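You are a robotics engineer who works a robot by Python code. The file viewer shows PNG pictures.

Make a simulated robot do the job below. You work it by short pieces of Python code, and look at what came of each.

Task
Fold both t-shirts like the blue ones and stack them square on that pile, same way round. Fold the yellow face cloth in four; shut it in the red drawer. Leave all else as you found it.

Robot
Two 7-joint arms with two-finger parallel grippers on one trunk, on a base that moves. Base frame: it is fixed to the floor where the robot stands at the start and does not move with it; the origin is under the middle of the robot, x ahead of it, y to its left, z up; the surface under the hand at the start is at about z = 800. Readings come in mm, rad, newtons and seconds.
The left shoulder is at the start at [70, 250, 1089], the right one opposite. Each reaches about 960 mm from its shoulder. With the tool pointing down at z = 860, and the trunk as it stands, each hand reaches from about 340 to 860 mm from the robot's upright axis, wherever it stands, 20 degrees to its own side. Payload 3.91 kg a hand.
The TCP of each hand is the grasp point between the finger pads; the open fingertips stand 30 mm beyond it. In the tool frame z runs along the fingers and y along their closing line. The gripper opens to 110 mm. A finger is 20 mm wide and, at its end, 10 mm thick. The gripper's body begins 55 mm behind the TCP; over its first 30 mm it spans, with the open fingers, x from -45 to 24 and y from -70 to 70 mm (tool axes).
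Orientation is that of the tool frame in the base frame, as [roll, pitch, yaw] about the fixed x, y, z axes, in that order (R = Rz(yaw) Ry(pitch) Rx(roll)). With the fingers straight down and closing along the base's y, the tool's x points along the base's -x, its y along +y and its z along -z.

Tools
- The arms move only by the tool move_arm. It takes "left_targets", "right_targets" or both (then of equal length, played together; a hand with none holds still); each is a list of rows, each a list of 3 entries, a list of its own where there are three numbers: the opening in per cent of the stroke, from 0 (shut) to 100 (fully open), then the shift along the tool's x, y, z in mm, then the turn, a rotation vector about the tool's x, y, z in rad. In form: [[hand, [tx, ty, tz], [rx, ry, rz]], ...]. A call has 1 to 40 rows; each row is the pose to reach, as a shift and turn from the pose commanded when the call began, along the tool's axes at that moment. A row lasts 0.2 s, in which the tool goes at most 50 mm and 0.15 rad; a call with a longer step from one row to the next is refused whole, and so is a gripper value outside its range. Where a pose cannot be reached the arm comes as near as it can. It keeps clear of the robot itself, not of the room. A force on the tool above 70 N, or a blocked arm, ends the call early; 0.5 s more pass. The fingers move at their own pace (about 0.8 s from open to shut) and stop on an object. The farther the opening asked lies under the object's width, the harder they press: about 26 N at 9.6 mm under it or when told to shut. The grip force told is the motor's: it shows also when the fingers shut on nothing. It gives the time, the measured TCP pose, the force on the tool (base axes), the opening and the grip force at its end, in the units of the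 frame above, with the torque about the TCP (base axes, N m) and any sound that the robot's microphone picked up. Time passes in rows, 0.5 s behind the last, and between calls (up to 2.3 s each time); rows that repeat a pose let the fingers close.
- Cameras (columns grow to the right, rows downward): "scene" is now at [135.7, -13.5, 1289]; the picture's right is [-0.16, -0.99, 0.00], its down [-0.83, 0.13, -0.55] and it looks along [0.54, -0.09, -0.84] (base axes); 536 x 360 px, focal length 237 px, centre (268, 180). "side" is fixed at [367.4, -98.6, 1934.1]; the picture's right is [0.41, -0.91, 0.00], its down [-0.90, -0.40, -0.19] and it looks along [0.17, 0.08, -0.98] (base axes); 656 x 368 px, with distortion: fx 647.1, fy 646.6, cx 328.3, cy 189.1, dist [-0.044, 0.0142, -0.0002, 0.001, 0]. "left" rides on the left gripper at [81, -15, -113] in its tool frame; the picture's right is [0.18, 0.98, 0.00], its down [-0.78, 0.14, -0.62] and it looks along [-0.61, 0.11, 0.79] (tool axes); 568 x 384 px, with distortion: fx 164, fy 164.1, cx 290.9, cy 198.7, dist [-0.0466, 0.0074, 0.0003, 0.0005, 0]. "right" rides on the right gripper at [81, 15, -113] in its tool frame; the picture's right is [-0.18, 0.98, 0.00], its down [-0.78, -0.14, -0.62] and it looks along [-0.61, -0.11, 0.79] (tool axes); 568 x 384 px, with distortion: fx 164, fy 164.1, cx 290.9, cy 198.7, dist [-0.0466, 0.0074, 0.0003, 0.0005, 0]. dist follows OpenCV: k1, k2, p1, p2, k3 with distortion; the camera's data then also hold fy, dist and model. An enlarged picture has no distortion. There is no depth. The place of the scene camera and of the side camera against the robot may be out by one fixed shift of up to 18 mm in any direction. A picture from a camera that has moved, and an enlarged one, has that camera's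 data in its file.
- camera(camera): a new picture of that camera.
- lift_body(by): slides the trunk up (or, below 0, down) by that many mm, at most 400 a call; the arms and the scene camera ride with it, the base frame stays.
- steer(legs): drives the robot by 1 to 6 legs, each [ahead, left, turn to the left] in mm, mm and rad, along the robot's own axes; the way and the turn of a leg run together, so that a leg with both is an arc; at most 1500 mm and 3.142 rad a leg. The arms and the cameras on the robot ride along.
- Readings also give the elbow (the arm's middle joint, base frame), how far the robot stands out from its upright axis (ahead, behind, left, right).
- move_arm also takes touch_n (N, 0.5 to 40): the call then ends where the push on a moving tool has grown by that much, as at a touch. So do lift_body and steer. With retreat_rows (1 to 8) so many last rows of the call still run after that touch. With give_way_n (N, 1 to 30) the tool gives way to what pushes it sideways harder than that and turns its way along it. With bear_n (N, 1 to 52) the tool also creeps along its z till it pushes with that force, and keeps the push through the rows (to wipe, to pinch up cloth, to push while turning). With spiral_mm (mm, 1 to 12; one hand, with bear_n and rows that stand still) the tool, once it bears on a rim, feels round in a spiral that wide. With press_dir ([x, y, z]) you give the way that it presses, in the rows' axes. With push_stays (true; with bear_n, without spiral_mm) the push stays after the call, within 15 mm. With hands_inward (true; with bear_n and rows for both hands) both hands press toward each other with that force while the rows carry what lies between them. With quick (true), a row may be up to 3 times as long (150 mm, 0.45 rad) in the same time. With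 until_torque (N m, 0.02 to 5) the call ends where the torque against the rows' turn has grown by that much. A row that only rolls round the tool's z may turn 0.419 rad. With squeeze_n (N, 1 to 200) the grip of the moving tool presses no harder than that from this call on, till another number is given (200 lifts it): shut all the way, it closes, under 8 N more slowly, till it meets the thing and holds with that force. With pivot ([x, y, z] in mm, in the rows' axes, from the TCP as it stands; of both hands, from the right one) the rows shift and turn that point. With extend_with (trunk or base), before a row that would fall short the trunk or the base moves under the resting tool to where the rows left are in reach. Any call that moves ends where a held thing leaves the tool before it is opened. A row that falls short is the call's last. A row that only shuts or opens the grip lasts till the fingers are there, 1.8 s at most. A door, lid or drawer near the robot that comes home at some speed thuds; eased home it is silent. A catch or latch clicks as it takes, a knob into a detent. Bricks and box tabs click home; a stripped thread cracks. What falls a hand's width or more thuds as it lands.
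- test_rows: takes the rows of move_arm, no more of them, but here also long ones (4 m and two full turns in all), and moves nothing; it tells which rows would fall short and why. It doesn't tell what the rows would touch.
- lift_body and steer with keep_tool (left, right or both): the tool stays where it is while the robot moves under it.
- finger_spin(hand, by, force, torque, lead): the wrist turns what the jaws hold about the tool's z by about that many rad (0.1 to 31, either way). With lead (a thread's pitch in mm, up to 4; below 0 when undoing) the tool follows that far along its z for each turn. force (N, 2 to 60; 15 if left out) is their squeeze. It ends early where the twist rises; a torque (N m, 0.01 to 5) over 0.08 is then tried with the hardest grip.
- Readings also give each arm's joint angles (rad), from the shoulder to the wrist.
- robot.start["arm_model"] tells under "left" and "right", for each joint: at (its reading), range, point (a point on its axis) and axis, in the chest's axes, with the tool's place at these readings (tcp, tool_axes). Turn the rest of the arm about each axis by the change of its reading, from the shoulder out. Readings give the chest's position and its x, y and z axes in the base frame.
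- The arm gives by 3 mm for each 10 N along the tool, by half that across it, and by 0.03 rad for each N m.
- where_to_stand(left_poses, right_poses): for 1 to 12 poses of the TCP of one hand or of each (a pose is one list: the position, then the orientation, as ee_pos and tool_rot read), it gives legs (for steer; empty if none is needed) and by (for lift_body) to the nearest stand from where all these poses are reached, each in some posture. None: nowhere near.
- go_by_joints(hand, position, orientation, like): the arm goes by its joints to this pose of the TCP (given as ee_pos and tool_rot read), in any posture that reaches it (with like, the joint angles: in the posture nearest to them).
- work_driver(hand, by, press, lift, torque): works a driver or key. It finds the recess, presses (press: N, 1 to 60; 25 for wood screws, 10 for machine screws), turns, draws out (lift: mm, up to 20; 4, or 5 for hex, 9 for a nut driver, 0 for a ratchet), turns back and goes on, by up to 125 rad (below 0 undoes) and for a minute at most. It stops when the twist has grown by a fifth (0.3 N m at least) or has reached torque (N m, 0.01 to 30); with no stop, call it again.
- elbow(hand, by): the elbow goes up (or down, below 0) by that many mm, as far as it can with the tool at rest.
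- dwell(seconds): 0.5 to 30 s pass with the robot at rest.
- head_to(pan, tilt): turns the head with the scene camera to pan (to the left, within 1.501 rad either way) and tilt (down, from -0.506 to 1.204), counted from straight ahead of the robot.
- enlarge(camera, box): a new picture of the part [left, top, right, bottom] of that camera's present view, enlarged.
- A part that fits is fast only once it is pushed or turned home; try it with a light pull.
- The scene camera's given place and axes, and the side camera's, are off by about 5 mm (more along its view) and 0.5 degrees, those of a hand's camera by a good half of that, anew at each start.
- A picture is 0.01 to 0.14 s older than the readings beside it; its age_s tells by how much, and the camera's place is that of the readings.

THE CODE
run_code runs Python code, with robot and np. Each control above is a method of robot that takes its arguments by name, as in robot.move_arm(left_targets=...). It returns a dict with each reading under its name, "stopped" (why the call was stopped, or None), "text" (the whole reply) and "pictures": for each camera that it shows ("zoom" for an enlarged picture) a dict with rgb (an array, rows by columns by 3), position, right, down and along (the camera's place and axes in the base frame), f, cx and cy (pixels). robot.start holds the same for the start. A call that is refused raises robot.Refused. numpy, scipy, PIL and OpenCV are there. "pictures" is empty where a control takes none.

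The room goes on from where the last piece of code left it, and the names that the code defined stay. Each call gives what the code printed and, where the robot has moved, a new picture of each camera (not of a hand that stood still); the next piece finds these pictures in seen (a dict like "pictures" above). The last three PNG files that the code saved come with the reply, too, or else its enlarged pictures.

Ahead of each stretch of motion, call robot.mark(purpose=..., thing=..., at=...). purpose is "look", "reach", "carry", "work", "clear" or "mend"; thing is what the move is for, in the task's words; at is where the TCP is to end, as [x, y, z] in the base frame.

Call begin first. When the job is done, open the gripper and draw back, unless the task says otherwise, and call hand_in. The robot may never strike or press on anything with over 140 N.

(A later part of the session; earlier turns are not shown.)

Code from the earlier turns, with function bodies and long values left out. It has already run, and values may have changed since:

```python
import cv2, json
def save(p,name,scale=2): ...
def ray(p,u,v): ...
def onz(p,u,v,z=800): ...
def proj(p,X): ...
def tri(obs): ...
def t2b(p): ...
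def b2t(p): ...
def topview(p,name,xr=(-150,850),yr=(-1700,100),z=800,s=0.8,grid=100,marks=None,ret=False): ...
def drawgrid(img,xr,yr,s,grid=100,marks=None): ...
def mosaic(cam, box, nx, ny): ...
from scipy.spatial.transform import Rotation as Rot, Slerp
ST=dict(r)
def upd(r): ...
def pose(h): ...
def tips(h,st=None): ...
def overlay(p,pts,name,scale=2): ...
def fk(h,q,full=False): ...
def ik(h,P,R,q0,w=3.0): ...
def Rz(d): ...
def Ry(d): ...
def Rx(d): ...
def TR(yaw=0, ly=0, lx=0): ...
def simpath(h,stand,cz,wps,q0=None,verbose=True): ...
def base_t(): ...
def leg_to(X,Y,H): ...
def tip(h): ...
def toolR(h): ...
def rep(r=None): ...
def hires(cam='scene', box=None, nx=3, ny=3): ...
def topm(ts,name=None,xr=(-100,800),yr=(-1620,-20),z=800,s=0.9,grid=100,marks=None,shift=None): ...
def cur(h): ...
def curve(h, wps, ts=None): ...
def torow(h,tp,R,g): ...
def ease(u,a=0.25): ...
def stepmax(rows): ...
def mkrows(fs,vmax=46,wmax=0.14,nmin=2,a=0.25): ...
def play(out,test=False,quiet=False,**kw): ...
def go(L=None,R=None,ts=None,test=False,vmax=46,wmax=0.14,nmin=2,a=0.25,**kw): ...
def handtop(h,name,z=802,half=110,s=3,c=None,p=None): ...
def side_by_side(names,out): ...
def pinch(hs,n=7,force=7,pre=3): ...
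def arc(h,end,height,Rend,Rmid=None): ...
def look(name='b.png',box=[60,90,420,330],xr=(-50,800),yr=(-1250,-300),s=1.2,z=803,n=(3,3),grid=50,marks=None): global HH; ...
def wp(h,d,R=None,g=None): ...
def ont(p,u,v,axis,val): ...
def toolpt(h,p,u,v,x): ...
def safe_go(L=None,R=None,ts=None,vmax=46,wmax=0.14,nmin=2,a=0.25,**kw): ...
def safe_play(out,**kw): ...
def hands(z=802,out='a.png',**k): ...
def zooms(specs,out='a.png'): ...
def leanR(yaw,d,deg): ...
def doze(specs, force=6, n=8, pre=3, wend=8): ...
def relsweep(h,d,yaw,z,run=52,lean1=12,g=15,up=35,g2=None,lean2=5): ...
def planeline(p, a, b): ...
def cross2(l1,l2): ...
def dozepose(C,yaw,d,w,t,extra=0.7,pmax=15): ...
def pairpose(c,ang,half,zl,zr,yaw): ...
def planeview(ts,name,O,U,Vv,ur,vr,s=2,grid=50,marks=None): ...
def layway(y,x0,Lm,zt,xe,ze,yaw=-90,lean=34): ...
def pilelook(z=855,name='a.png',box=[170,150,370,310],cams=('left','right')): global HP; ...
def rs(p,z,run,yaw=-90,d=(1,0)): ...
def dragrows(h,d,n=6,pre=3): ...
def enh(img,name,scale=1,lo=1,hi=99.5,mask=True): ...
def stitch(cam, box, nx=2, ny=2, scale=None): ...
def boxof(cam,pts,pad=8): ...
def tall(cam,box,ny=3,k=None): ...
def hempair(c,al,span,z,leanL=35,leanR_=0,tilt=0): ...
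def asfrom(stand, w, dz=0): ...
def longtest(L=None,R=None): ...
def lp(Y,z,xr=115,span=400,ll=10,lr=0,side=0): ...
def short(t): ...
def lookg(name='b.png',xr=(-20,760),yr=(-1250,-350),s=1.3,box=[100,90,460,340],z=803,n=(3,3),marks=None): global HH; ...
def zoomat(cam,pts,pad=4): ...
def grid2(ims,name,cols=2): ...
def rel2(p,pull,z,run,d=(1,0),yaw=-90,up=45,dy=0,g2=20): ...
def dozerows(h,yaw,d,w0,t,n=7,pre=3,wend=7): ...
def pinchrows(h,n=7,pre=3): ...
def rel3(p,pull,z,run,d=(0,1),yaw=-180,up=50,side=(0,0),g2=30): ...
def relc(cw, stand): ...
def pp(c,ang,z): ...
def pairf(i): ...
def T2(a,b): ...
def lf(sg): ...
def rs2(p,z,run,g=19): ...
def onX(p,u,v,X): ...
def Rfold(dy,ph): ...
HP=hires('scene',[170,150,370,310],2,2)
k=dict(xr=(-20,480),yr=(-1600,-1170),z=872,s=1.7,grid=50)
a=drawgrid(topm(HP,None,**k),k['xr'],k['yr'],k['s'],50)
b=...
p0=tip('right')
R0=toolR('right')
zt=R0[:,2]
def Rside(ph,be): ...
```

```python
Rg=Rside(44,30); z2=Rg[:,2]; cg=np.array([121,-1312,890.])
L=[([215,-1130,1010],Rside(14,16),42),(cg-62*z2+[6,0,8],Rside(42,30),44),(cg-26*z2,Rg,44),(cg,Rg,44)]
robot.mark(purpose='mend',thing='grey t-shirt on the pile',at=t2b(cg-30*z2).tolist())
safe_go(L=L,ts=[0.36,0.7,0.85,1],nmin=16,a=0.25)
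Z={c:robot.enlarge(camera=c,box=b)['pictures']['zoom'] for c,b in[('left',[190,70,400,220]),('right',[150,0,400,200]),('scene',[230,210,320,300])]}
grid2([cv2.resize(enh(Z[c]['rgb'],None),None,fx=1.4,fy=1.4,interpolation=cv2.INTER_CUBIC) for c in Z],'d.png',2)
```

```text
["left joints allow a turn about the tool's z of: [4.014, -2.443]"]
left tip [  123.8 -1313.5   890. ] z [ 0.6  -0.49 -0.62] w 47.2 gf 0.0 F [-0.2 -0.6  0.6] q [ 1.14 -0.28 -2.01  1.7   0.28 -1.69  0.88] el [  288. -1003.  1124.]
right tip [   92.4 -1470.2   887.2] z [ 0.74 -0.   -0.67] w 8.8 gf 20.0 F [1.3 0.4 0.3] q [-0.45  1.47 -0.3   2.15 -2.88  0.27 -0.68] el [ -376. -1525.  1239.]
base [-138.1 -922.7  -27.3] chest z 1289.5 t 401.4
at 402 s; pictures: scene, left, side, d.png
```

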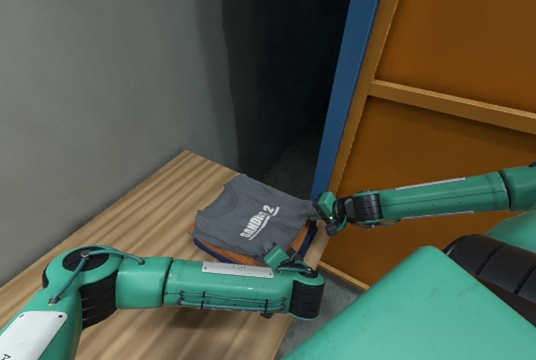

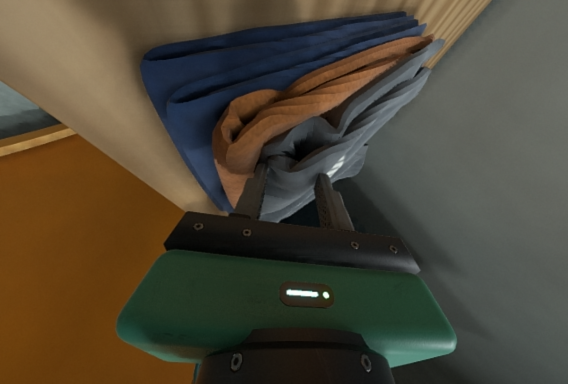

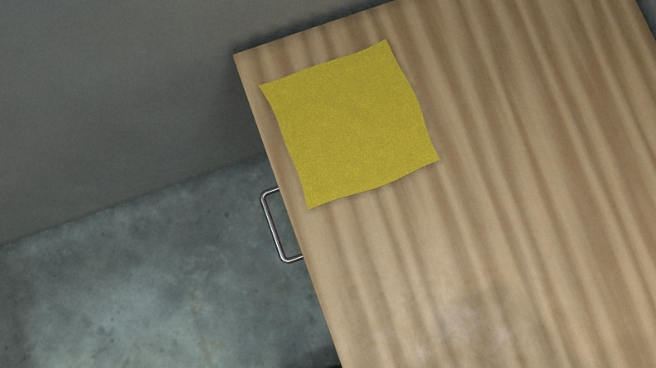

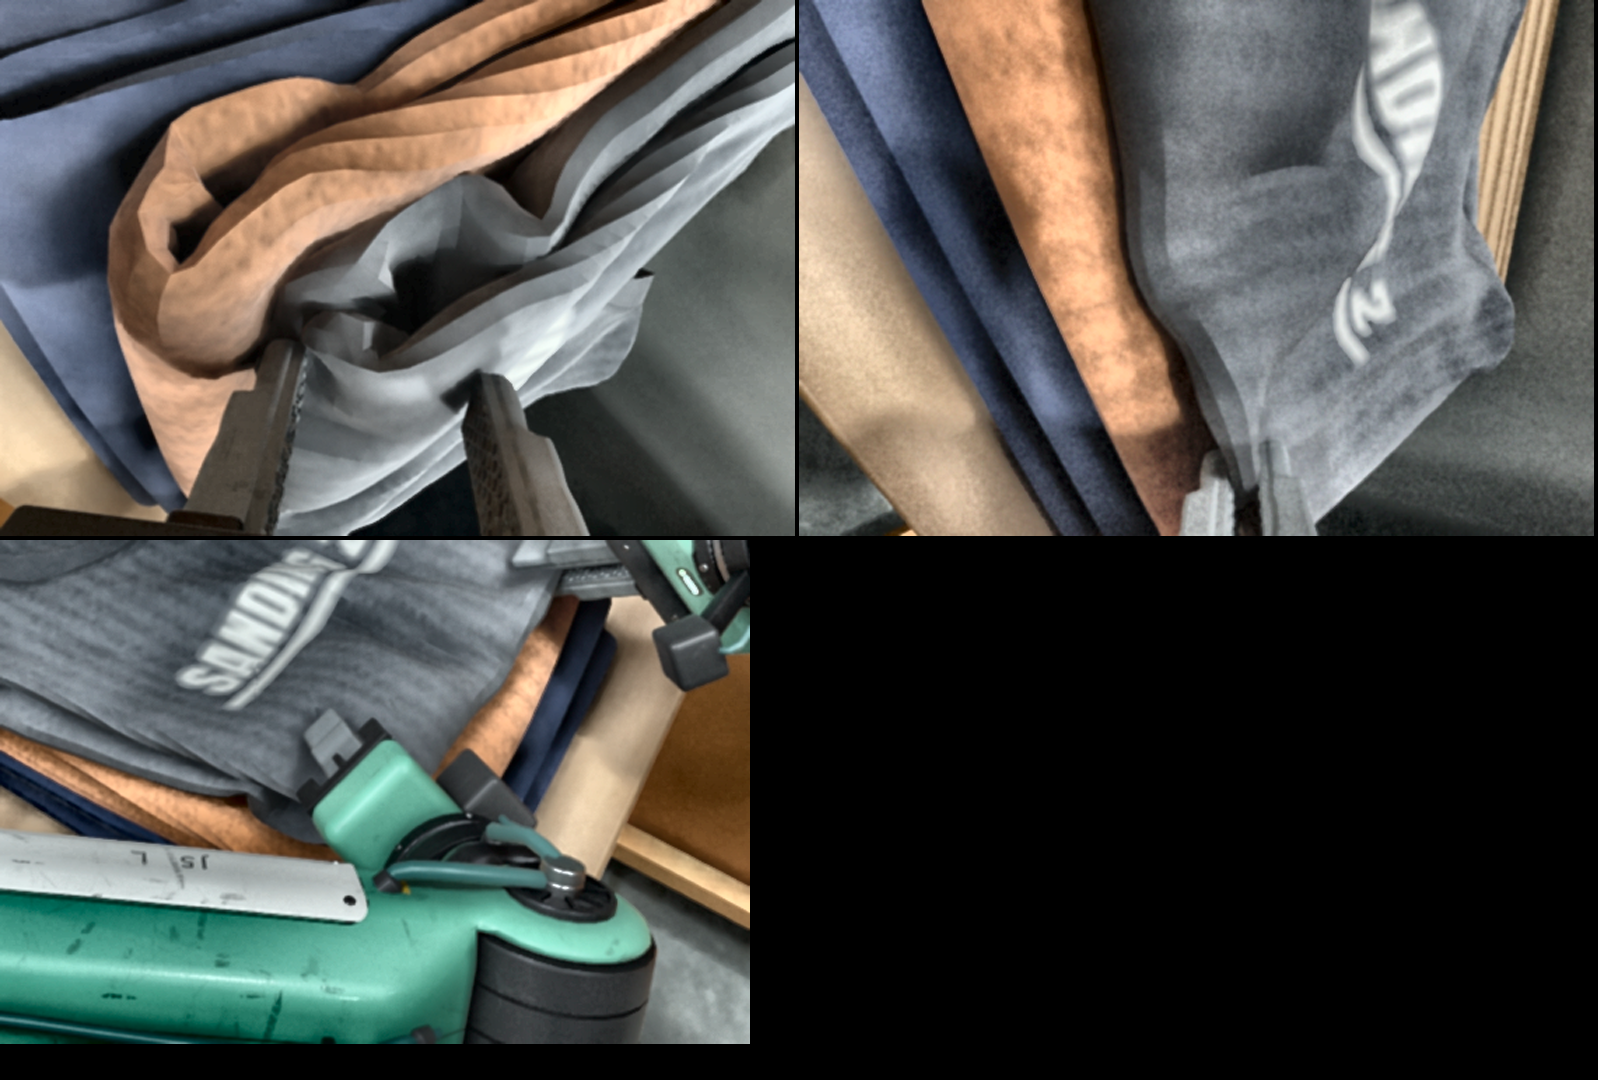

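```python
p0=tip('left'); R0=toolR('left')
rows=[torow('left',p0+z2*0.8*(i+1),R0,44*(1-(i+1)/5)) for i in range(5)]; rows+=[rows[-1]]
r=play({'left':rows},quiet=True); print(ST['left_width'],ST['left_grip_force'])
enh(robot.enlarge(camera='left',box=[190,70,400,220])['pictures']['zoom']['rgb'],'c.png',1.3)
if 2<ST['left_width']<16:
    pl=tip('left'); pr=tip('right')
    safe_go(L=[(pl+[-6,5,5],R0,0),(pl+[-30,29,7],R0,0)],R=[(pr+[-1,1,0],toolR('right'),0),(pr+[-4,6,-2],toolR('right'),0)],ts=[0.3,1],nmin=7)
HP=hires('scene',[170,150,370,310],2,2)
k=dict(xr=(-20,480),yr=(-1600,-1170),z=872,s=1.7,grid=50)
a=drawgrid(topm(HP,None,**k),k['xr'],k['yr'],k['s'],50)
b=cv2.resize(enh(robot.enlarge(camera='left',box=[120,0,470,240])['pictures']['zoom']['rgb'],None),None,fx=1.6,fy=1.6,interpolation=cv2.INTER_CUBIC)
grid2([a,b],'d.png',2)
```

```text
7.3 16.7
["left joints allow a turn about the tool's z of: [0.873, -2.443]", "right joints allow a turn about the tool's z of: [5.585, -2.269]"]
left tip [   95.9 -1286.8   894.7] z [ 0.61 -0.5  -0.62] w 7.3 gf 16.1 F [ 1.2 -1.8  0.6] q [ 1.11 -0.29 -2.03  1.78  0.26 -1.78  0.91] el [  280. -1004.  1114.]
right tip [   88.7 -1464.    885.1] z [ 0.74 -0.   -0.67] w 8.8 gf 19.3 F [0.3 0.5 0.1] q [-0.6   1.4  -0.13  2.16 -2.73  0.3  -0.88] el [ -393. -1512.  1219.]
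base [-138.1 -922.7  -27.3] chest z 1288.7 t 405.9
at 406 s; pictures: scene, right, left, side, c.png, d.png
```

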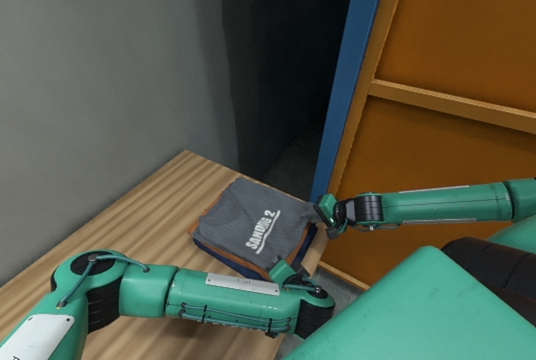

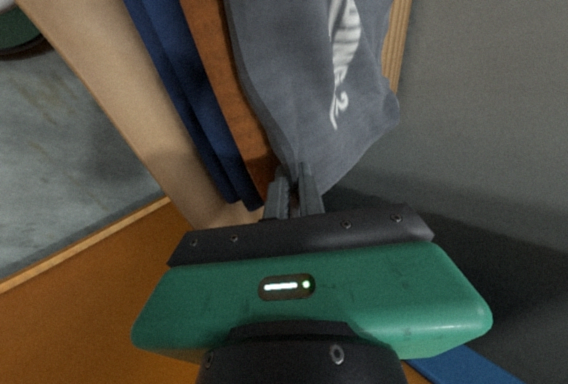

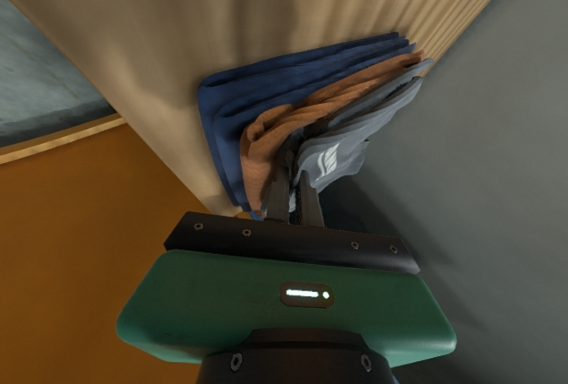

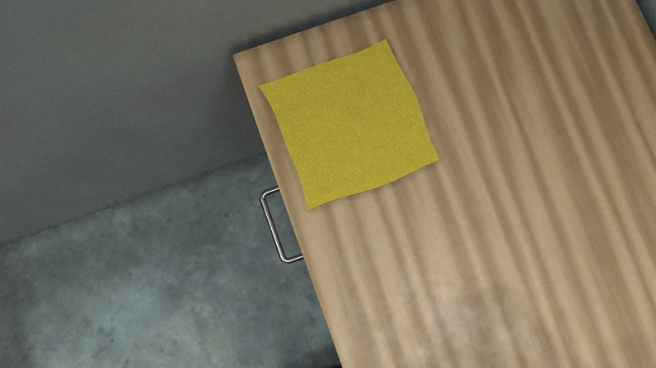

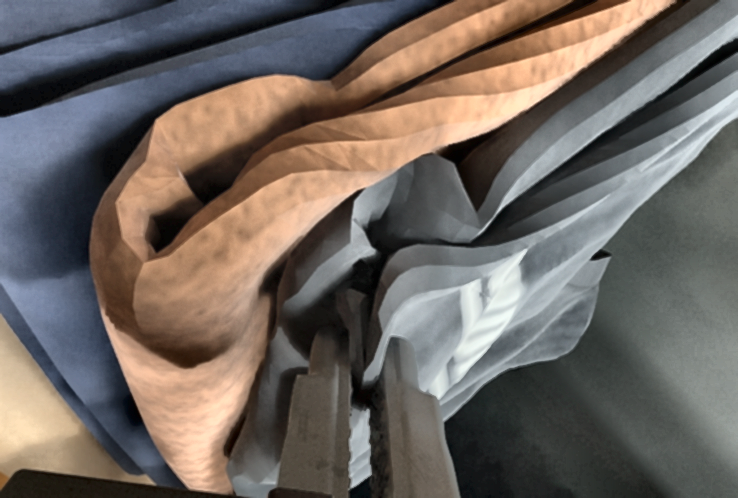

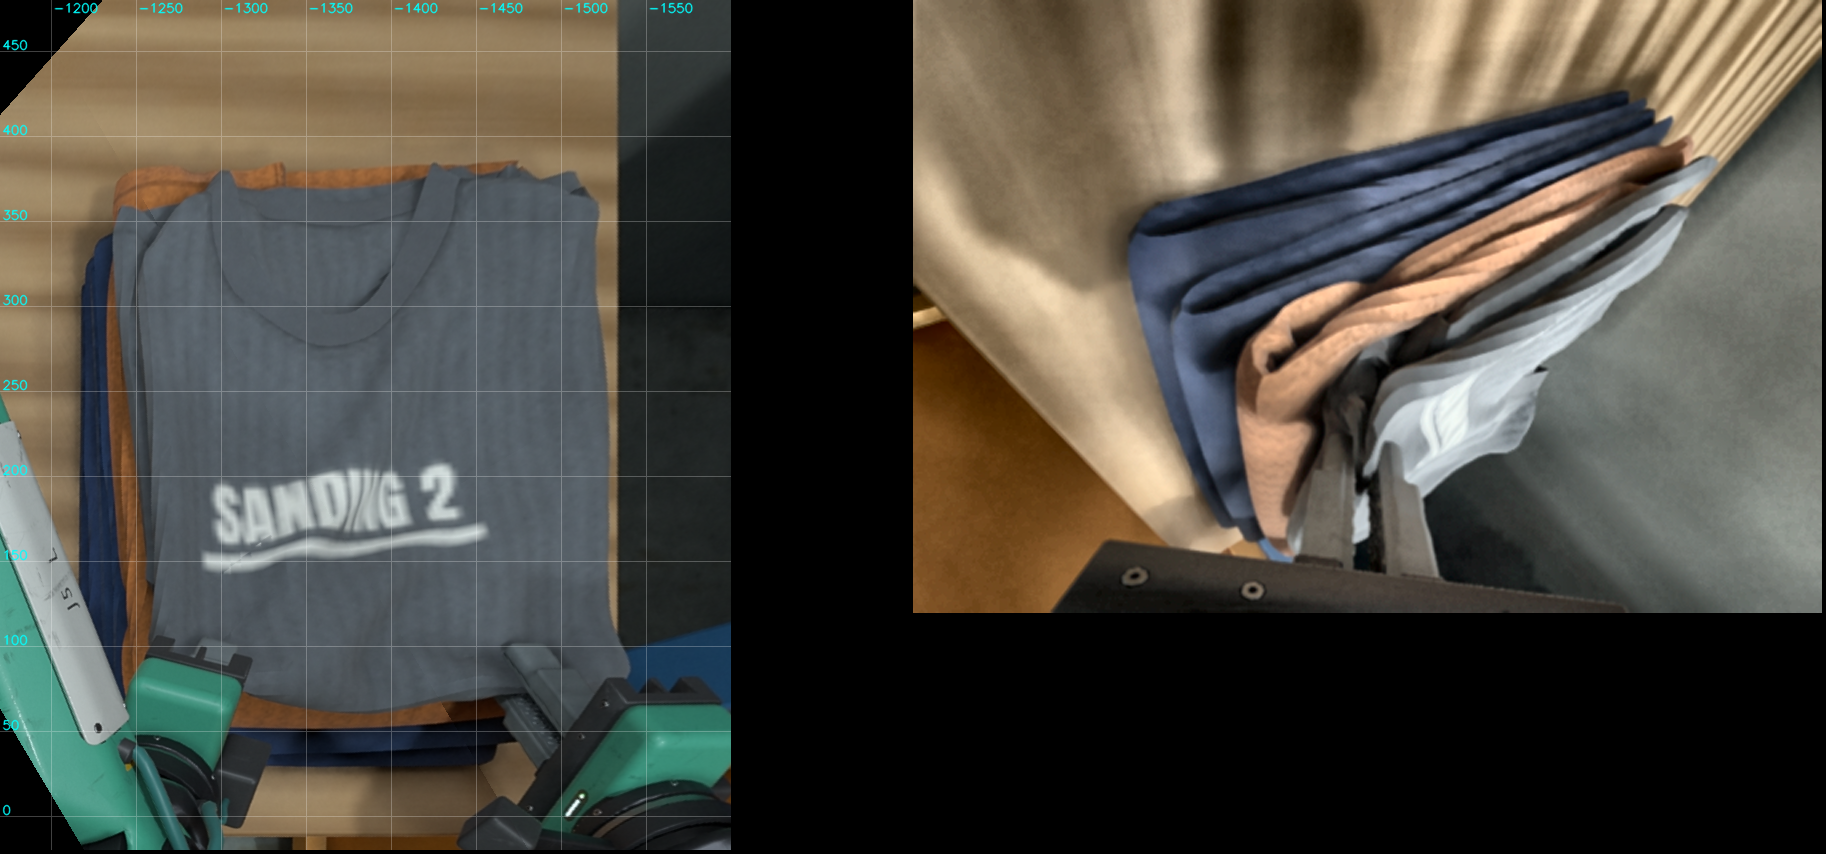

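```python
pl=tip('left'); pr=tip('right'); Rl=toolR('left'); Rr=toolR('right'); zl_=Rl[:,2]; zr_=Rr[:,2]
L=[(pl+[0,0,1],Rl,30),(pl-22*zl_+[0,0,4],Rl,33),(pl-45*zl_+[8,6,22],Rside(38,28),33),([215,-1100,1005],Rside(12,12),33),([355,-900,1000],TR(-87),33)]
R=[(pr+[0,0,2],Rr,30),(pr-22*zr_+[0,0,4],Rr,33),(pr-38*zr_+[0,-3,22],Rfold(0,40),33),([42,-1478,985],Rfold(1,16),33),([35,-1482,1010],TR(-87),33)]
robot.mark(purpose='clear',thing='grey t-shirt on the pile',at=t2b([355,-900,1030]).tolist())
safe_go(L=L,R=R,ts=[0.17,0.3,0.42,0.72,1],nmin=18,a=0.12)
HP=hires('scene',[170,150,370,310],2,2)
k=dict(xr=(-20,480),yr=(-1600,-1170),z=872,s=1.7,grid=50)
a=drawgrid(topm(HP,None,**k),k['xr'],k['yr'],k['s'],50)
b=cv2.resize(np.asarray(robot.enlarge(camera='scene',box=[180,160,345,305])['pictures']['zoom']['rgb']).astype(np.uint8),None,fx=1.8,fy=1.8,interpolation=cv2.INTER_CUBIC)
grid2([a,b],'d.png',2)
```

```text
Traceback (most recent call last):
  File "code130", line 5, in <module>
    safe_go(L=L,R=R,ts=[0.17,0.3,0.42,0.72,1],nmin=18,a=0.12)
    ~~~~~~~^^^^^^^^^^^^^^^^^^^^^^^^^^^^^^^^^^^^^^^^^^^^^^^^^^
  File "code26", line 5, in safe_go
    return safe_play(out,**kw)
  File "code26", line 9, in safe_play
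    raise RuntimeError(t)
RuntimeError: left hand would fall short: row 9, 10, 11, 12 (row 9: the arm would meet the robot's body; short by 9.0 mm and 0.017 rad; another posture of the arm reaches the last pose; with extend_with the robot looks for a place from which the rows are in reach)
at 406 s; pictures: scene, side
```

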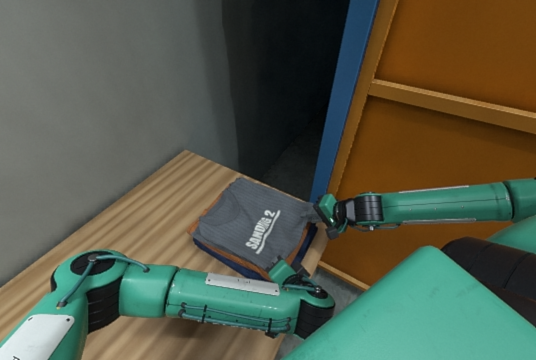

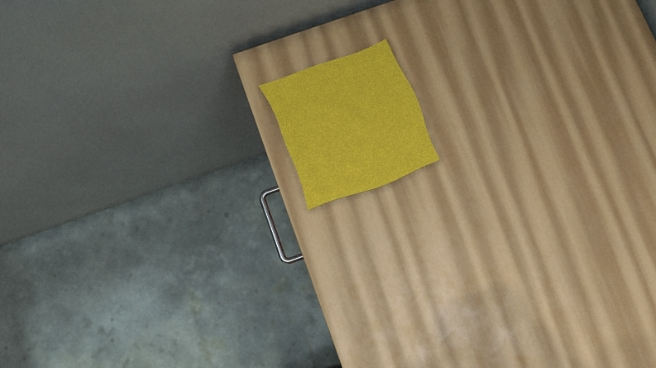

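```python
L=[(pl+[0,0,1],Rl,30),(pl-18*zl_+[0,0,5],Rside(42,30),33),(pl-26*zl_+[12,6,34],Rside(32,26),33),([225,-1130,1000],Rside(8,10),33),([355,-900,1000],TR(-87),33)]
safe_go(L=L,R=R,ts=[0.17,0.3,0.43,0.72,1],nmin=18,a=0.12)
HP=hires('scene',[170,150,370,310],2,2)
k=dict(xr=(-20,480),yr=(-1600,-1170),z=872,s=1.7,grid=50)
a=drawgrid(topm(HP,None,**k),k['xr'],k['yr'],k['s'],50)
b=cv2.resize(np.asarray(robot.enlarge(camera='scene',box=[180,160,345,305])['pictures']['zoom']['rgb']).astype(np.uint8),None,fx=1.8,fy=1.8,interpolation=cv2.INTER_CUBIC)
grid2([a,b],'d.png',2)
```

```text
["left joints allow a turn about the tool's z of: [3.142, -2.793]", "right joints allow a turn about the tool's z of: [4.363, -1.571]"]
left tip [ 355.1 -898.8  998.9] z [-0. -0. -1.] w 35.7 gf 0.1 F [ 0.1 -0.3  0.9] q [ 1.11  1.04 -1.27  2.28  1.33 -1.64  0.17] el [ 375. -528. 1198.]
right tip [   34.  -1481.3  1009.9] z [ 0.01  0.   -1.  ] w 35.5 gf 0.1 F [-0.1  0.4  0. ] q [-0.77  1.71  0.54  2.22 -1.64  1.31 -1.36] el [ -321. -1551.  1326.]
base [-138.1 -922.7  -27.3] chest z 1289.7 t 412.1
at 412 s; pictures: scene, right, left, side, d.png
```

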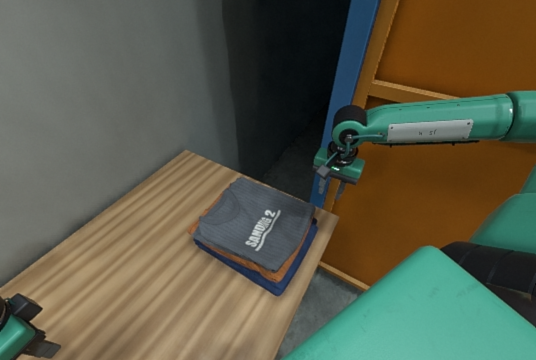

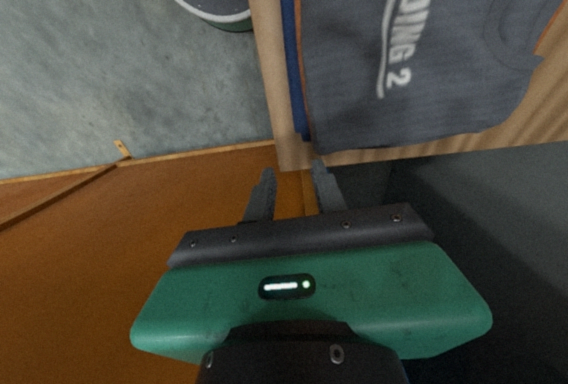

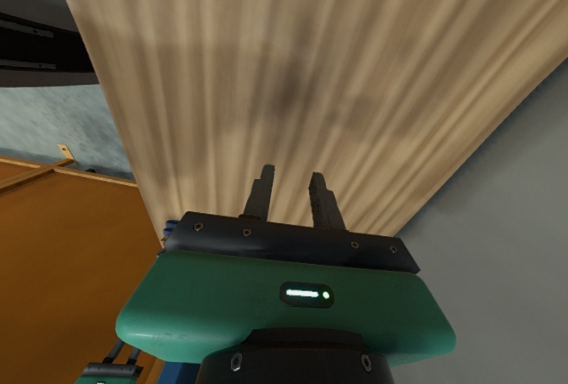

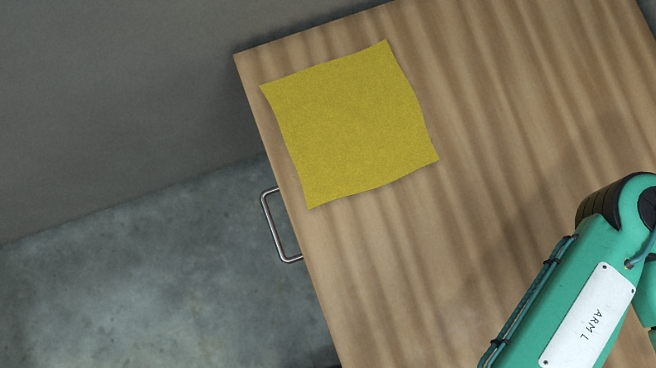

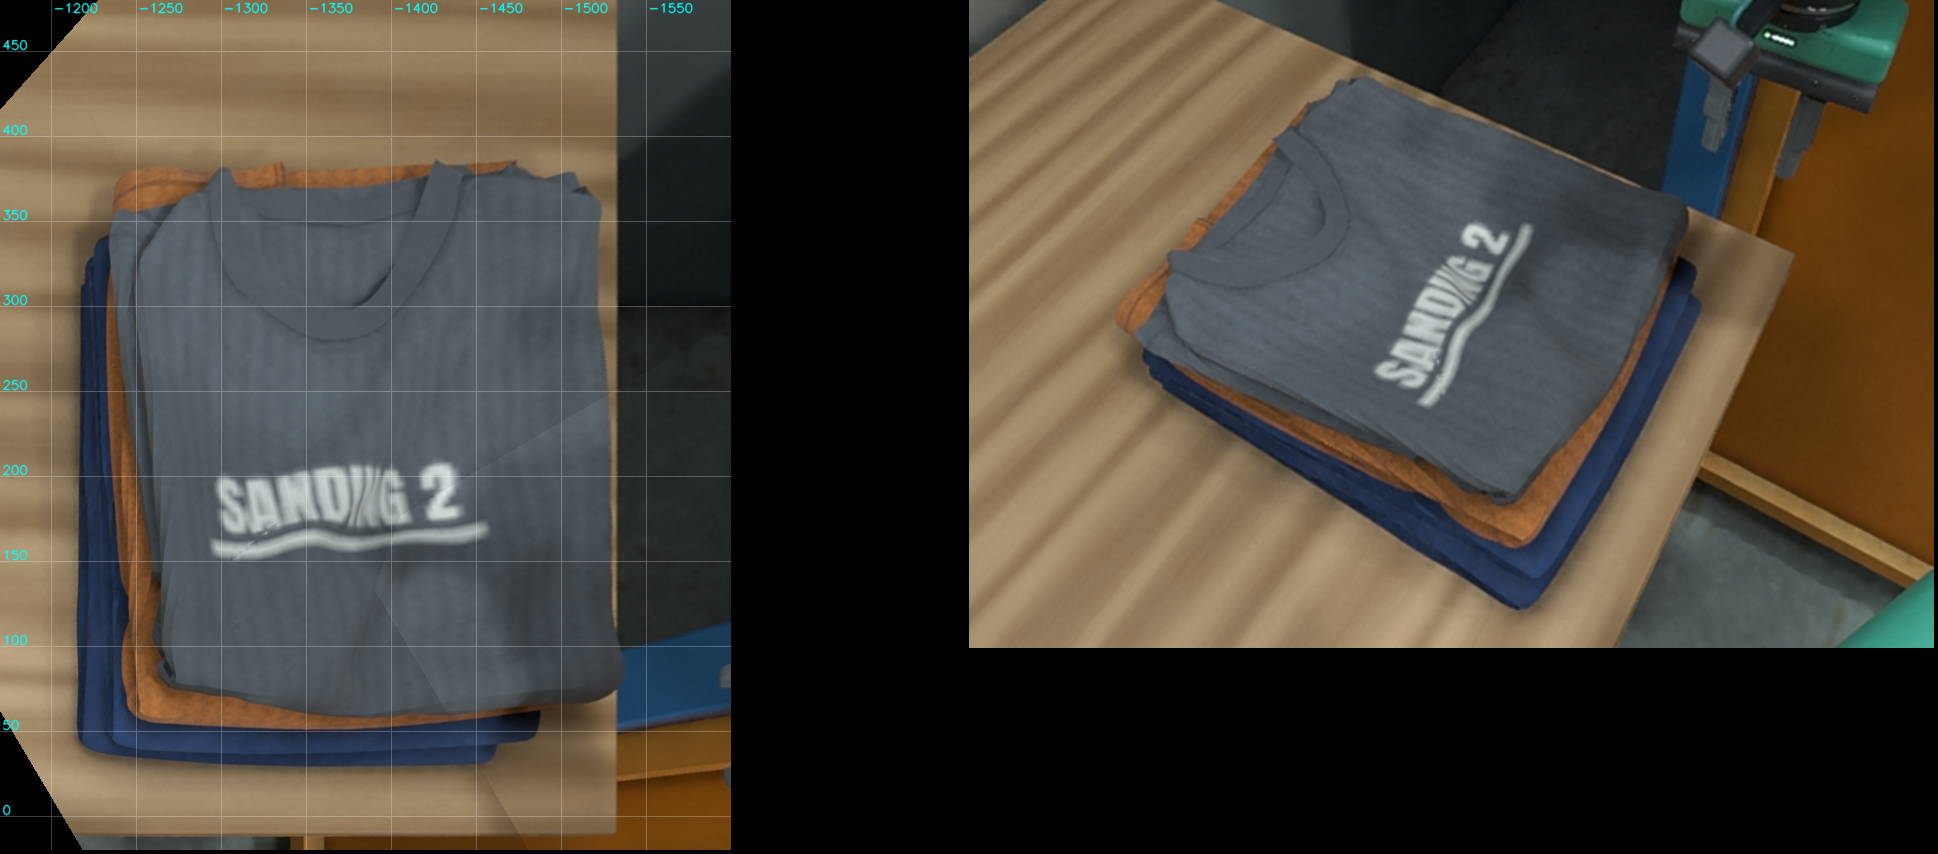

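```python
S=robot.enlarge(camera='side',box=[215,10,465,280])['pictures']['zoom']
img=np.asarray(S['rgb']).astype(np.uint8); hsv=cv2.cvtColor(img,cv2.COLOR_RGB2HSV)
def ymask(img):
    f=cv2.GaussianBlur(np.asarray(img).astype(np.float32),(0,0),1.2); r_,g_,b_=f[...,0],f[...,1],f[...,2]
    m=((g_/(r_+1)>0.80)&(b_/(g_+1)<0.45)&(g_>45)).astype(np.uint8)
    n,lab,st_,_=cv2.connectedComponentsWithStats(m); k=1+np.argmax(st_[1:,4]); return (lab==k).astype(np.uint8)
def quad(p,z=803):
    m=ymask(p['rgb']); c=max(cv2.findContours(m,cv2.RETR_EXTERNAL,cv2.CHAIN_APPROX_NONE)[0],key=len)[:,0,:]
    P=np.array([b2t(onz(p,u+.5,v+.5,z)) for u,v in c[::2]])[:,:2]
    return {n:P[np.argmax(P@np.array(d))].round().tolist() for n,d in dict(nl=(-1,1),fl=(1,1),nr=(-1,-1),fr=(1,-1)).items()}
print(quad(S))
topm(mosaic('side',[200,0,480,300],2,2),'a.png',xr=(-120,380),yr=(-450,60),s=1.8,grid=50,z=803)
q0l=[1.4,0.6,-1.95,1.5,1.5,-1.1,0.]; q0r=[1.4,0.6,-1.95,1.5,-1.5,1.1,0.]
for st in[(-170,-680,55),(-150,-650,65),(-140,-620,45)]:
    print(st)
    simpath('left',st,1289,[([62,-100,803],TR(0)),([62,-300,815],leanR(0,(0,-1),35)),([-35,-330,735],TR(-90,-10)),([-300,-330,735],TR(-90,-10))],q0=q0l)
    simpath('right',st,1289,[([275,-100,803],TR(0)),([275,-300,815],leanR(0,(0,-1),35)),([280,-250,803],TR(90,10)),([60,-250,815],TR(90,-35)),([-150,-300,720],TR(90))],q0=q0r)
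```

```text
{'nl': [30.0, -79.0], 'fl': [274.0, -76.0], 'nr': [37.0, -324.0], 'fr': [282.0, -320.0]}
(-170, -680, 55)
left [  62 -100  803] err 0.0 [ 1.35  0.45 -1.96  1.41  1.44 -1.07  0.07] elbow [-262.  -98. 1204.]
left [  62 -300  815] err 0.0 [ 1.25  0.1  -2.11  1.84  0.75 -1.66  1.03] elbow [-139. -160. 1157.]
left [ -35 -330  735] err 0.0 [ 1.45  0.26 -2.55  1.99  0.63 -0.7  -0.26] elbow [-193. -114. 1228.]
left [-300 -330  735] err 0.0 [ 1.18  1.12 -2.55  2.25  0.14 -0.75 -0.67] elbow [-535. -144. 1205.]
right [ 275 -100  803] err 0.0 [ 1.28 -0.03 -1.88  0.59 -1.48  1.16 -1.54] elbow [ 267. -440. 1169.]
right [ 275 -300  815] err 0.0 [ 0.87  0.81 -1.5   1.85 -2.56  0.78 -0.87] elbow [ 428. -745. 1106.]
right [ 280 -250  803] err 0.0 [ 1.06  0.47 -1.47  1.31 -1.8   1.29 -2.93] elbow [ 391. -601. 1115.]
right [  60 -250  815] err 0.0 [ 1.07 -0.09 -1.82  1.41 -2.36  1.84 -2.13] elbow [ 226. -453. 1097.]
right [-150 -300  720] err 0.0 [ 0.78 -0.17 -1.74  1.35 -2.33  1.42 -2.1 ] elbow [ 157. -495. 1010.]
(-150, -650, 65)
left [  62 -100  803] err 0.0 [ 1.34  0.26 -1.96  1.37  1.43 -1.1   0.05] elbow [-267. -104. 1194.]
left [  62 -300  815] err 0.0 [ 1.24 -0.07 -2.14  1.81  0.74 -1.67  1.  ] elbow [-150. -165. 1151.]
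left [ -35 -330  735] err 0.0 [ 1.45  0.08 -2.55  1.96  0.68 -0.7  -0.3 ] elbow [-201. -117. 1227.]
left [-300 -330  735] err 0.0 [ 1.21  0.99 -2.55  2.24  0.21 -0.78 -0.77] elbow [-558. -156. 1194.]
right [ 275 -100  803] err 0.0 [ 1.35  0.35 -1.95  1.12 -1.56  1.07 -1.21] elbow [ 371. -411. 1200.]
right [ 275 -300  815] err 0.0 [ 0.89  1.06 -1.65  2.05 -2.8   0.76 -0.52] elbow [ 481. -690. 1154.]
right [ 280 -250  803] err 0.0 [ 1.07  0.78 -1.58  1.61 -1.78  1.17 -2.74] elbow [ 457. -569. 1147.]
right [  60 -250  815] err 0.0 [ 1.1   0.07 -1.86  1.62 -2.27  1.88 -1.9 ] elbow [ 264. -379. 1104.]
right [-150 -300  720] err 0.0 [ 0.81 -0.04 -1.79  1.52 -2.33  1.41 -1.87] elbow [ 193. -419. 1014.]
(-140, -620, 45)
left [  62 -100  803] err 0.0 [ 1.34  0.74 -2.    1.77  1.26 -1.05  0.37] elbow [-241.   -4. 1213.]
left [  62 -300  815] err 0.0 [ 1.17  0.19 -2.11  2.02  0.74 -1.83  1.27] elbow [ -56. -100. 1125.]
left [ -35 -330  735] err 0.0 [ 1.31  0.4  -2.55  2.17  0.38 -0.94 -0.  ] elbow [-122.  -41. 1178.]
left [-300 -330  735] err 0.0 [ 0.85  1.21 -2.55  2.3  -0.31 -0.91 -0.31] elbow [-458.  -61. 1177.]
right [ 275 -100  803] err 0.0 [ 1.29 -0.12 -1.93  0.78 -1.54  1.15 -1.42] elbow [ 305. -437. 1174.]
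right [ 275 -300  815] err 0.0 [ 0.91  0.71 -1.6   1.91 -2.6   0.82 -0.87] elbow [ 434. -746. 1095.]
right [ 280 -250  803] err 0.0 [ 1.09  0.36 -1.57  1.4  -1.82  1.28 -2.88] elbow [ 409. -596. 1115.]
right [  60 -250  815] err 0.0 [ 1.06 -0.24 -1.93  1.47 -2.34  1.86 -2.07] elbow [ 238. -435. 1096.]
right [-150 -300  720] err 0.0 [ 0.73 -0.29 -1.9   1.4  -2.35  1.43 -2.05] elbow [ 167. -480. 1005.]
at 412 s; pictures: a.png
```

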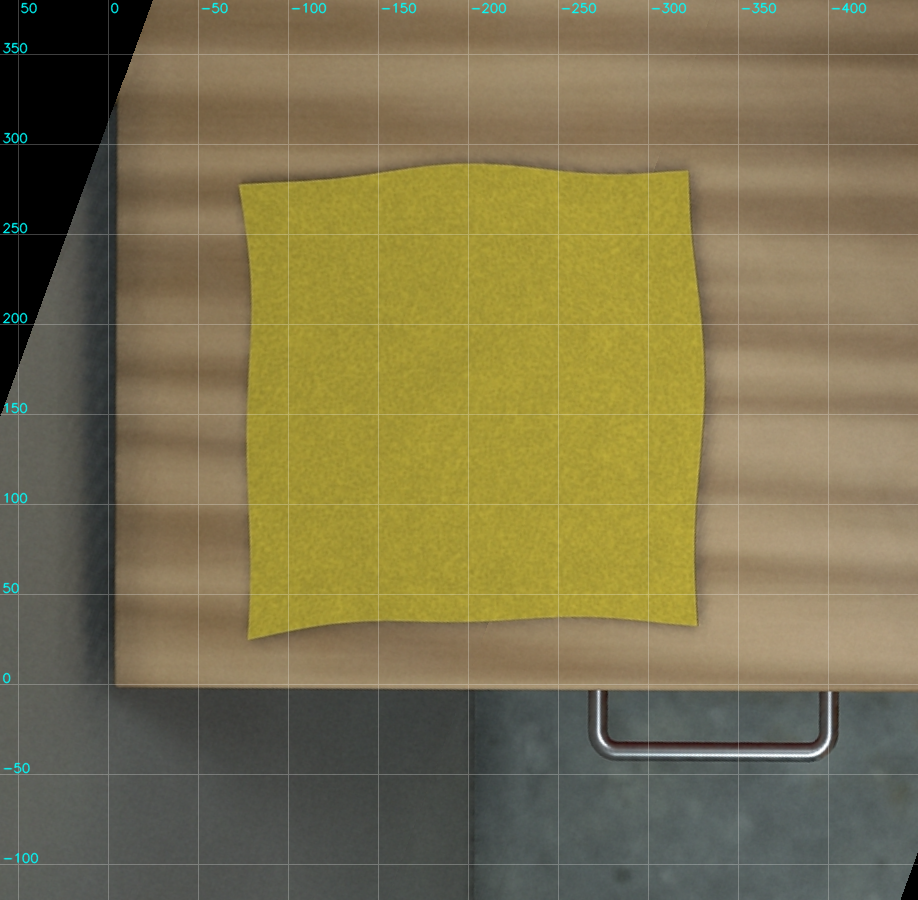

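```python
for st in[(-150,-700,70),(-130,-690,75),(-120,-700,85)]:
    print(st)
    simpath('left',st,1289,[([55,-90,803],leanR(0,(0,1),8)),([55,-190,890],TR(0)),([60,-290,815],leanR(0,(0,-1),35)),([60,-345,810],leanR(0,(0,-1),12)),([-35,-330,735],TR(-90,-10)),([-300,-330,735],TR(-90,-10))],q0=q0l)
    simpath('right',st,1289,[([265,-90,803],leanR(0,(0,1),8)),([270,-290,815],leanR(0,(0,-1),35)),([270,-345,810],leanR(0,(0,-1),12)),([280,-255,803],TR(-90,10)),([60,-255,815],TR(-90,-35)),([50,-255,805],TR(-90,-12)),([-150,-330,720],TR(-90))],q0=q0r)
print(ST['text'][-900:] if 'text' in ST else '')
```

```text
(-150, -700, 70)
left [ 55 -90 803] err 0.0 [ 1.28  0.12 -1.85  0.97  1.64 -1.2  -0.37] elbow [-260. -184. 1171.]
left [  55 -190  890] err 0.0 [ 1.44  0.22 -1.87  1.54  1.45 -1.24  0.14] elbow [-294. -162. 1233.]
left [  60 -290  815] err 0.0 [ 1.28 -0.06 -2.13  1.72  0.73 -1.55  0.85] elbow [-194. -210. 1168.]
left [  60 -345  810] err 0.0 [ 1.24  0.04 -1.98  1.75  0.98 -1.37  0.68] elbow [-231. -200. 1152.]
left [ -35 -330  735] err 0.0 [ 1.5   0.06 -2.55  1.85  0.85 -0.57 -0.54] elbow [-237. -174. 1245.]
left [-300 -330  735] err 0.0 [ 1.35  0.91 -2.55  2.14  0.46 -0.66 -0.97] elbow [-569. -216. 1218.]
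right [265 -90 803] err 0.0 [ 1.3   0.23 -1.89  0.73 -1.45  1.26 -1.4 ] elbow [ 304. -392. 1179.]
right [ 270 -290  815] err 0.0 [ 0.81  1.04 -1.51  1.98 -2.73  0.79 -0.56] elbow [ 477. -687. 1140.]
right [ 270 -345  810] err 0.0 [ 0.92  1.02 -1.55  1.99 -2.26  1.08 -0.81] elbow [ 480. -667. 1155.]
right [ 280 -255  803] err 0.0 [ 0.91  0.79 -1.32  1.54 -1.85  1.27  0.36] elbow [ 442. -592. 1113.]
right [  60 -255  815] err 0.0 [ 0.99  0.14 -1.67  1.55 -2.41  1.95  1.11] elbow [ 256. -423. 1071.]
right [  50 -255  805] err 0.0 [ 0.93  0.3  -1.51  1.66 -2.3   1.67  1.01] elbow [ 308. -463. 1060.]
right [-150 -330  720] err 0.0 [ 0.7   0.03 -1.6   1.52 -2.44  1.5   1.19] elbow [ 187. -478.  983.]
(-130, -690, 75)
left [ 55 -90 803] err 0.0 [ 1.28  0.05 -1.85  0.96  1.63 -1.21 -0.39] elbow [-258. -192. 1169.]
left [  55 -190  890] err 0.0 [ 1.43  0.16 -1.87  1.54  1.44 -1.25  0.11] elbow [-295. -170. 1231.]
left [  60 -290  815] err 0.0 [ 1.27 -0.11 -2.14  1.74  0.71 -1.55  0.83] elbow [-200. -214. 1165.]
left [  60 -345  810] err 0.0 [ 1.23 -0.01 -1.99  1.77  0.96 -1.38  0.65] elbow [-237. -206. 1148.]
left [ -35 -330  735] err 0.0 [ 1.5   0.01 -2.55  1.85  0.86 -0.57 -0.58] elbow [-243. -179. 1244.]
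left [-300 -330  735] err 0.0 [ 1.37  0.87 -2.55  2.13  0.51 -0.65 -1.05] elbow [-576. -235. 1220.]
right [265 -90 803] err 0.0 [ 1.32  0.4  -1.91  0.97 -1.46  1.22 -1.25] elbow [ 355. -375. 1193.]
right [ 270 -290  815] err 0.0 [ 0.68  1.13 -1.43  2.07 -2.84  0.83 -0.45] elbow [ 501. -664. 1145.]
right [ 270 -345  810] err 0.0 [ 0.8   1.12 -1.47  2.08 -2.34  1.09 -0.72] elbow [ 504. -646. 1157.]
right [ 280 -255  803] err 0.0 [ 0.8   0.9  -1.23  1.67 -1.9   1.27  0.44] elbow [ 470. -580. 1111.]
right [  60 -255  815] err 0.0 [ 0.97  0.2  -1.66  1.62 -2.38  1.99  1.2 ] elbow [ 271. -391. 1065.]
right [  50 -255  805] err 0.0 [ 0.91  0.37 -1.51  1.74 -2.3   1.69  1.11] elbow [ 328. -432. 1058.]
right [-150 -330  720] err 0.0 [ 0.68  0.06 -1.59  1.57 -2.45  1.5   1.28] elbow [ 199. -447.  980.]
(-120, -700, 85)
left [ 55 -90 803] err 0.0 [ 1.23 -0.22 -1.84  0.64  1.64 -1.28 -0.61] elbow [-225. -261. 1157.]
left [  55 -190  890] err 0.0 [ 1.41 -0.03 -1.85  1.37  1.46 -1.27 -0.04] elbow [-297. -223. 1221.]
left [  60 -290  815] err 0.0 [ 1.26 -0.21 -2.14  1.65  0.68 -1.49  0.69] elbow [-231. -257. 1161.]
left [  60 -345  810] err 0.0 [ 1.21 -0.13 -1.98  1.67  0.97 -1.37  0.5 ] elbow [-263. -253. 1143.]
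left [ -35 -330  735] err 0.0 [ 1.51 -0.14 -2.55  1.74  1.05 -0.5  -0.82] elbow [-264. -226. 1252.]
left [-300 -330  735] err 0.0 [ 1.44  0.67 -2.55  2.03  0.72 -0.58 -1.22] elbow [-575. -277. 1232.]
right [265 -90 803] err 0.0 [ 1.34  0.64 -1.94  1.16 -1.47  1.16 -1.15] elbow [ 386. -355. 1208.]
right [ 270 -290  815] err 0.0 [-0.19  1.08 -0.48  2.15 -2.84  0.9  -0.7 ] elbow [ 479. -706. 1092.]
right [ 270 -345  810] err 0.0 [-0.06  1.11 -0.54  2.16 -2.43  1.23 -0.85] elbow [ 488. -680. 1103.]
right [ 280 -255  803] err 0.0 [ 0.15  0.73 -0.29  1.78 -2.22  1.63  0.28] elbow [ 403. -615.  995.]
right [  60 -255  815] err 0.0 [ 0.96  0.36 -1.64  1.71 -2.32  1.99  1.32] elbow [ 283. -354. 1072.]
right [  50 -255  805] err 0.0 [ 0.9   0.53 -1.5   1.84 -2.26  1.66  1.23] elbow [ 344. -393. 1072.]
right [-150 -330  720] err 0.0 [ 0.7   0.18 -1.57  1.64 -2.43  1.48  1.4 ] elbow [ 210. -404.  988.]
_torque: [0.03, -0.01, -0.01]
left_width: 35.7
left_grip_force: 0.1
left_joint angles: [1.112, 1.04, -1.271, 2.285, 1.33, -1.641, 0.169]
left_elbow: [609.1, -379.9, 1198.0]
right_ee_pos: [-313.2, -798.2, 1039.9]
right_tool_rot: [3.136, -0.002, 0.817]
right_wrist_force: [0.2, 0.4, 0.0]
right_wrist_torque: [-0.03, 0.02, 0.03]
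right_width: 35.5
right_grip_force: 0.1
right_joint angles: [-0.773, 1.712, 0.536, 2.217, -1.637, 1.309, -1.361]
right_elbow: [-610.0, -592.0, 1326.0]
left joints allow a turn about the tool's z of: [3.142, -2.793]
right joints allow a turn about the tool's z of: [4.363, -1.571]
trunk travel left (down, up): [-724.0, 216.0]
robot x, y, heading: [-31.7, -285.9, -1.277]
stands out: [480.0, 290.0, 660.0, 720.0]
chest position: [-27.5, -290.4, 1289.7]
chest axes: [[0.2817, -0.9595, -0.0025], [0.9595, 0.2817, 0.0004], [0.0003, -0.0025, 1.0]]
head pan, tilt: [-0.552, 0.799]
at 412 s; pictures: none, as the robot has not moved
```

```python
robot.mark(purpose='reach',thing='yellow face cloth',at=t2b([55,-95,835]).tolist())
r=robot.steer(legs=[leg_to(-150,-695,68)]); upd(r); print(r.get('stopped'))
r=robot.head_to(pan=0.0,tilt=0.95); rep(r)
HS=hires('scene',[130,90,430,330],3,3)
topm(HS,'b.png',xr=(-150,380),yr=(-600,60),s=1.6,grid=50,z=802)
save(robot.enlarge(camera='scene',box=[170,170,370,330])['pictures']['zoom'],'a.png',1.7)
```

```text
None
left tip [-206.8 -205.4  998.4] z [ 0. -0. -1.] w 35.7 gf 0.1 F [0.2 0.4 0.5] q [ 1.11  1.04 -1.27  2.28  1.33 -1.64  0.17] el [-578. -216. 1198.]
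right tip [ 399.2 -478.6 1010.1] z [ 0. -0. -1.] w 35.5 gf 0.0 F [-0.3 -0.1 -0.1] q [-0.78  1.72  0.54  2.22 -1.64  1.31 -1.36] el [ 498. -825. 1328.]
base [-149.4 -691.2   66.8] chest z 1289.9 t 418.1
at 418 s; pictures: scene, right, left, side, b.png, a.png
```

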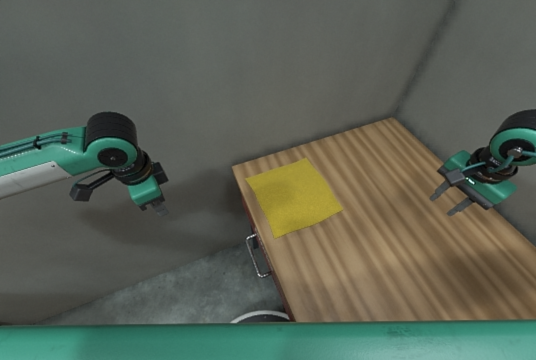

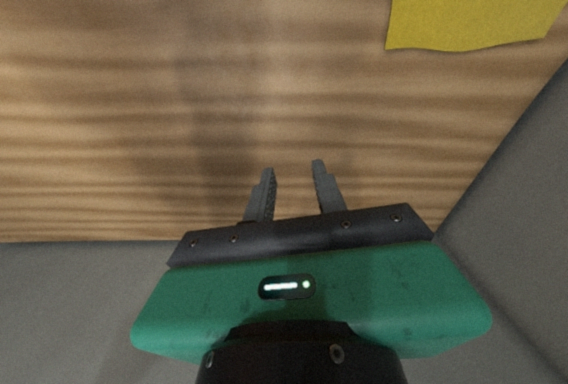

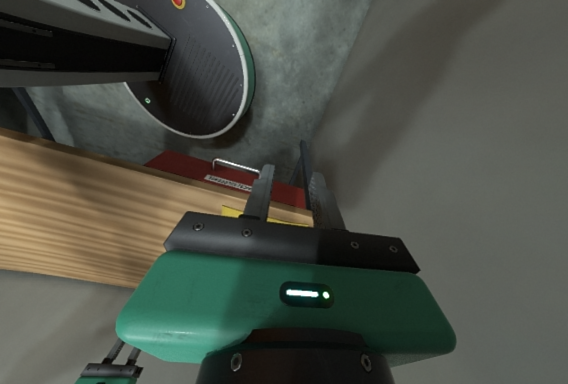

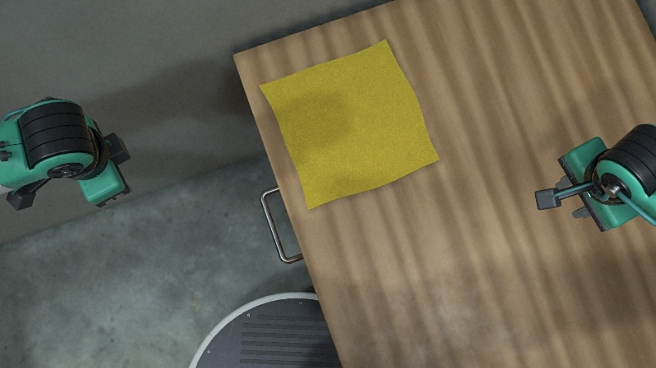

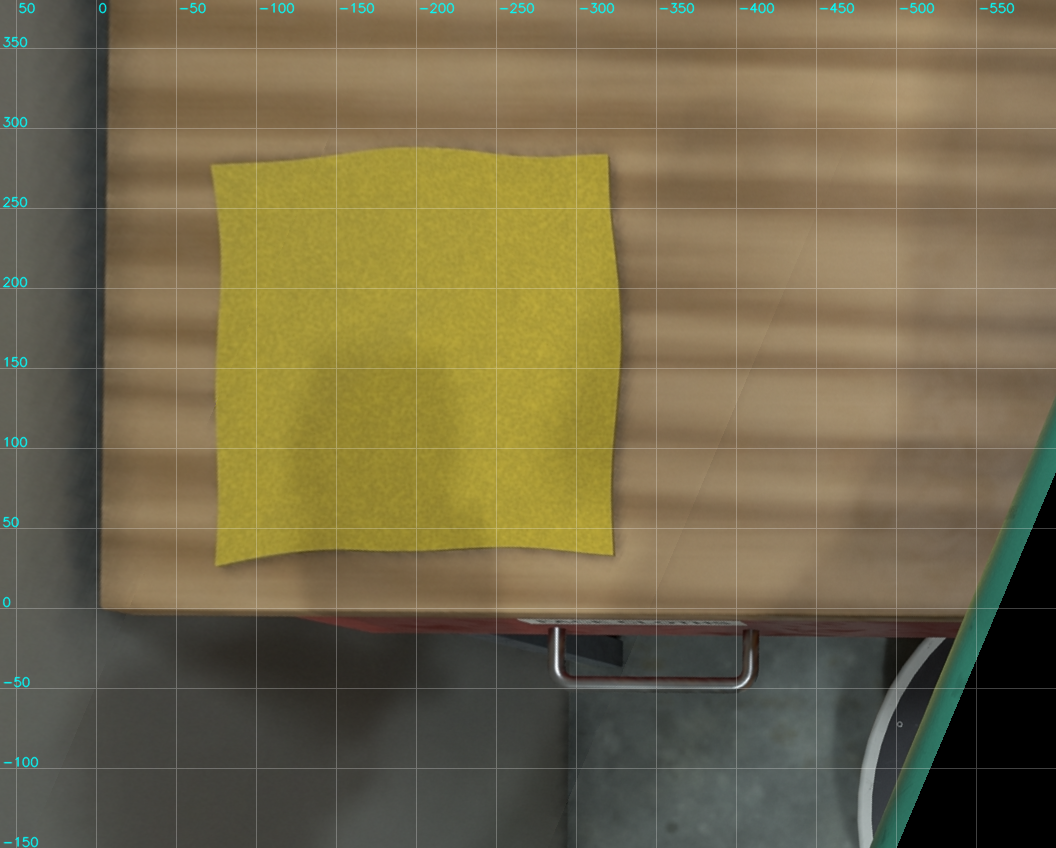

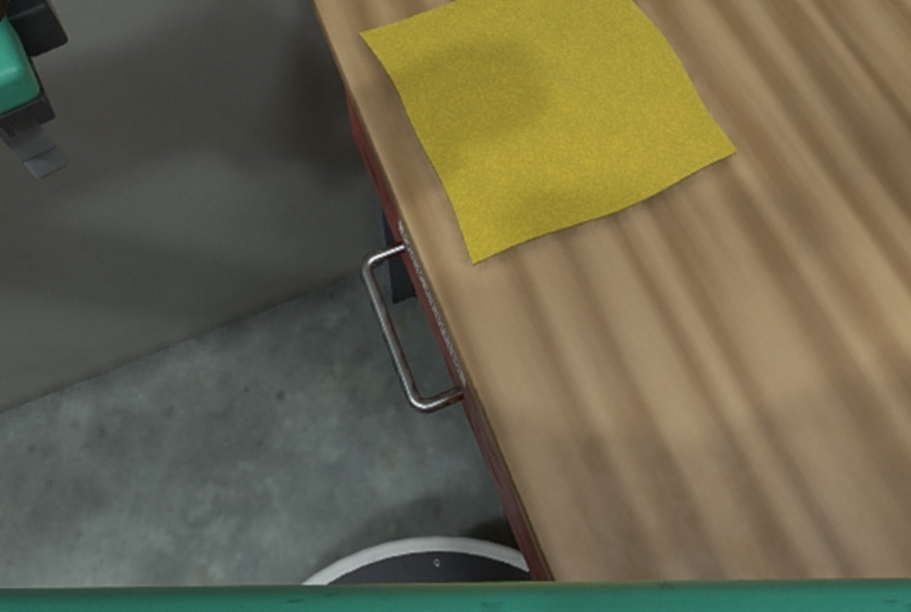

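```python
ZL=robot.enlarge(camera='left',box=[190,145,280,205])['pictures']['zoom']
ZS=robot.enlarge(camera='scene',box=[225,225,295,285])['pictures']['zoom']
ZD=robot.enlarge(camera='side',box=[235,175,330,275])['pictures']['zoom']
print([z['rgb'].shape for z in(ZL,ZS,ZD)])
grid2([np.asarray(z['rgb']).astype(np.uint8) for z in(ZL,ZS,ZD)],'a.png',3)
planeview(mosaic('left',[130,130,340,230],2,1),'b.png',[5,0,0],[0,1,0],[0,0,1],(-650,0),(600,820),s=2,grid=50)
```

```text
[(383, 568, 3), (360, 536, 3), (373, 656, 3)]
at 418 s; pictures: a.png, b.png
```

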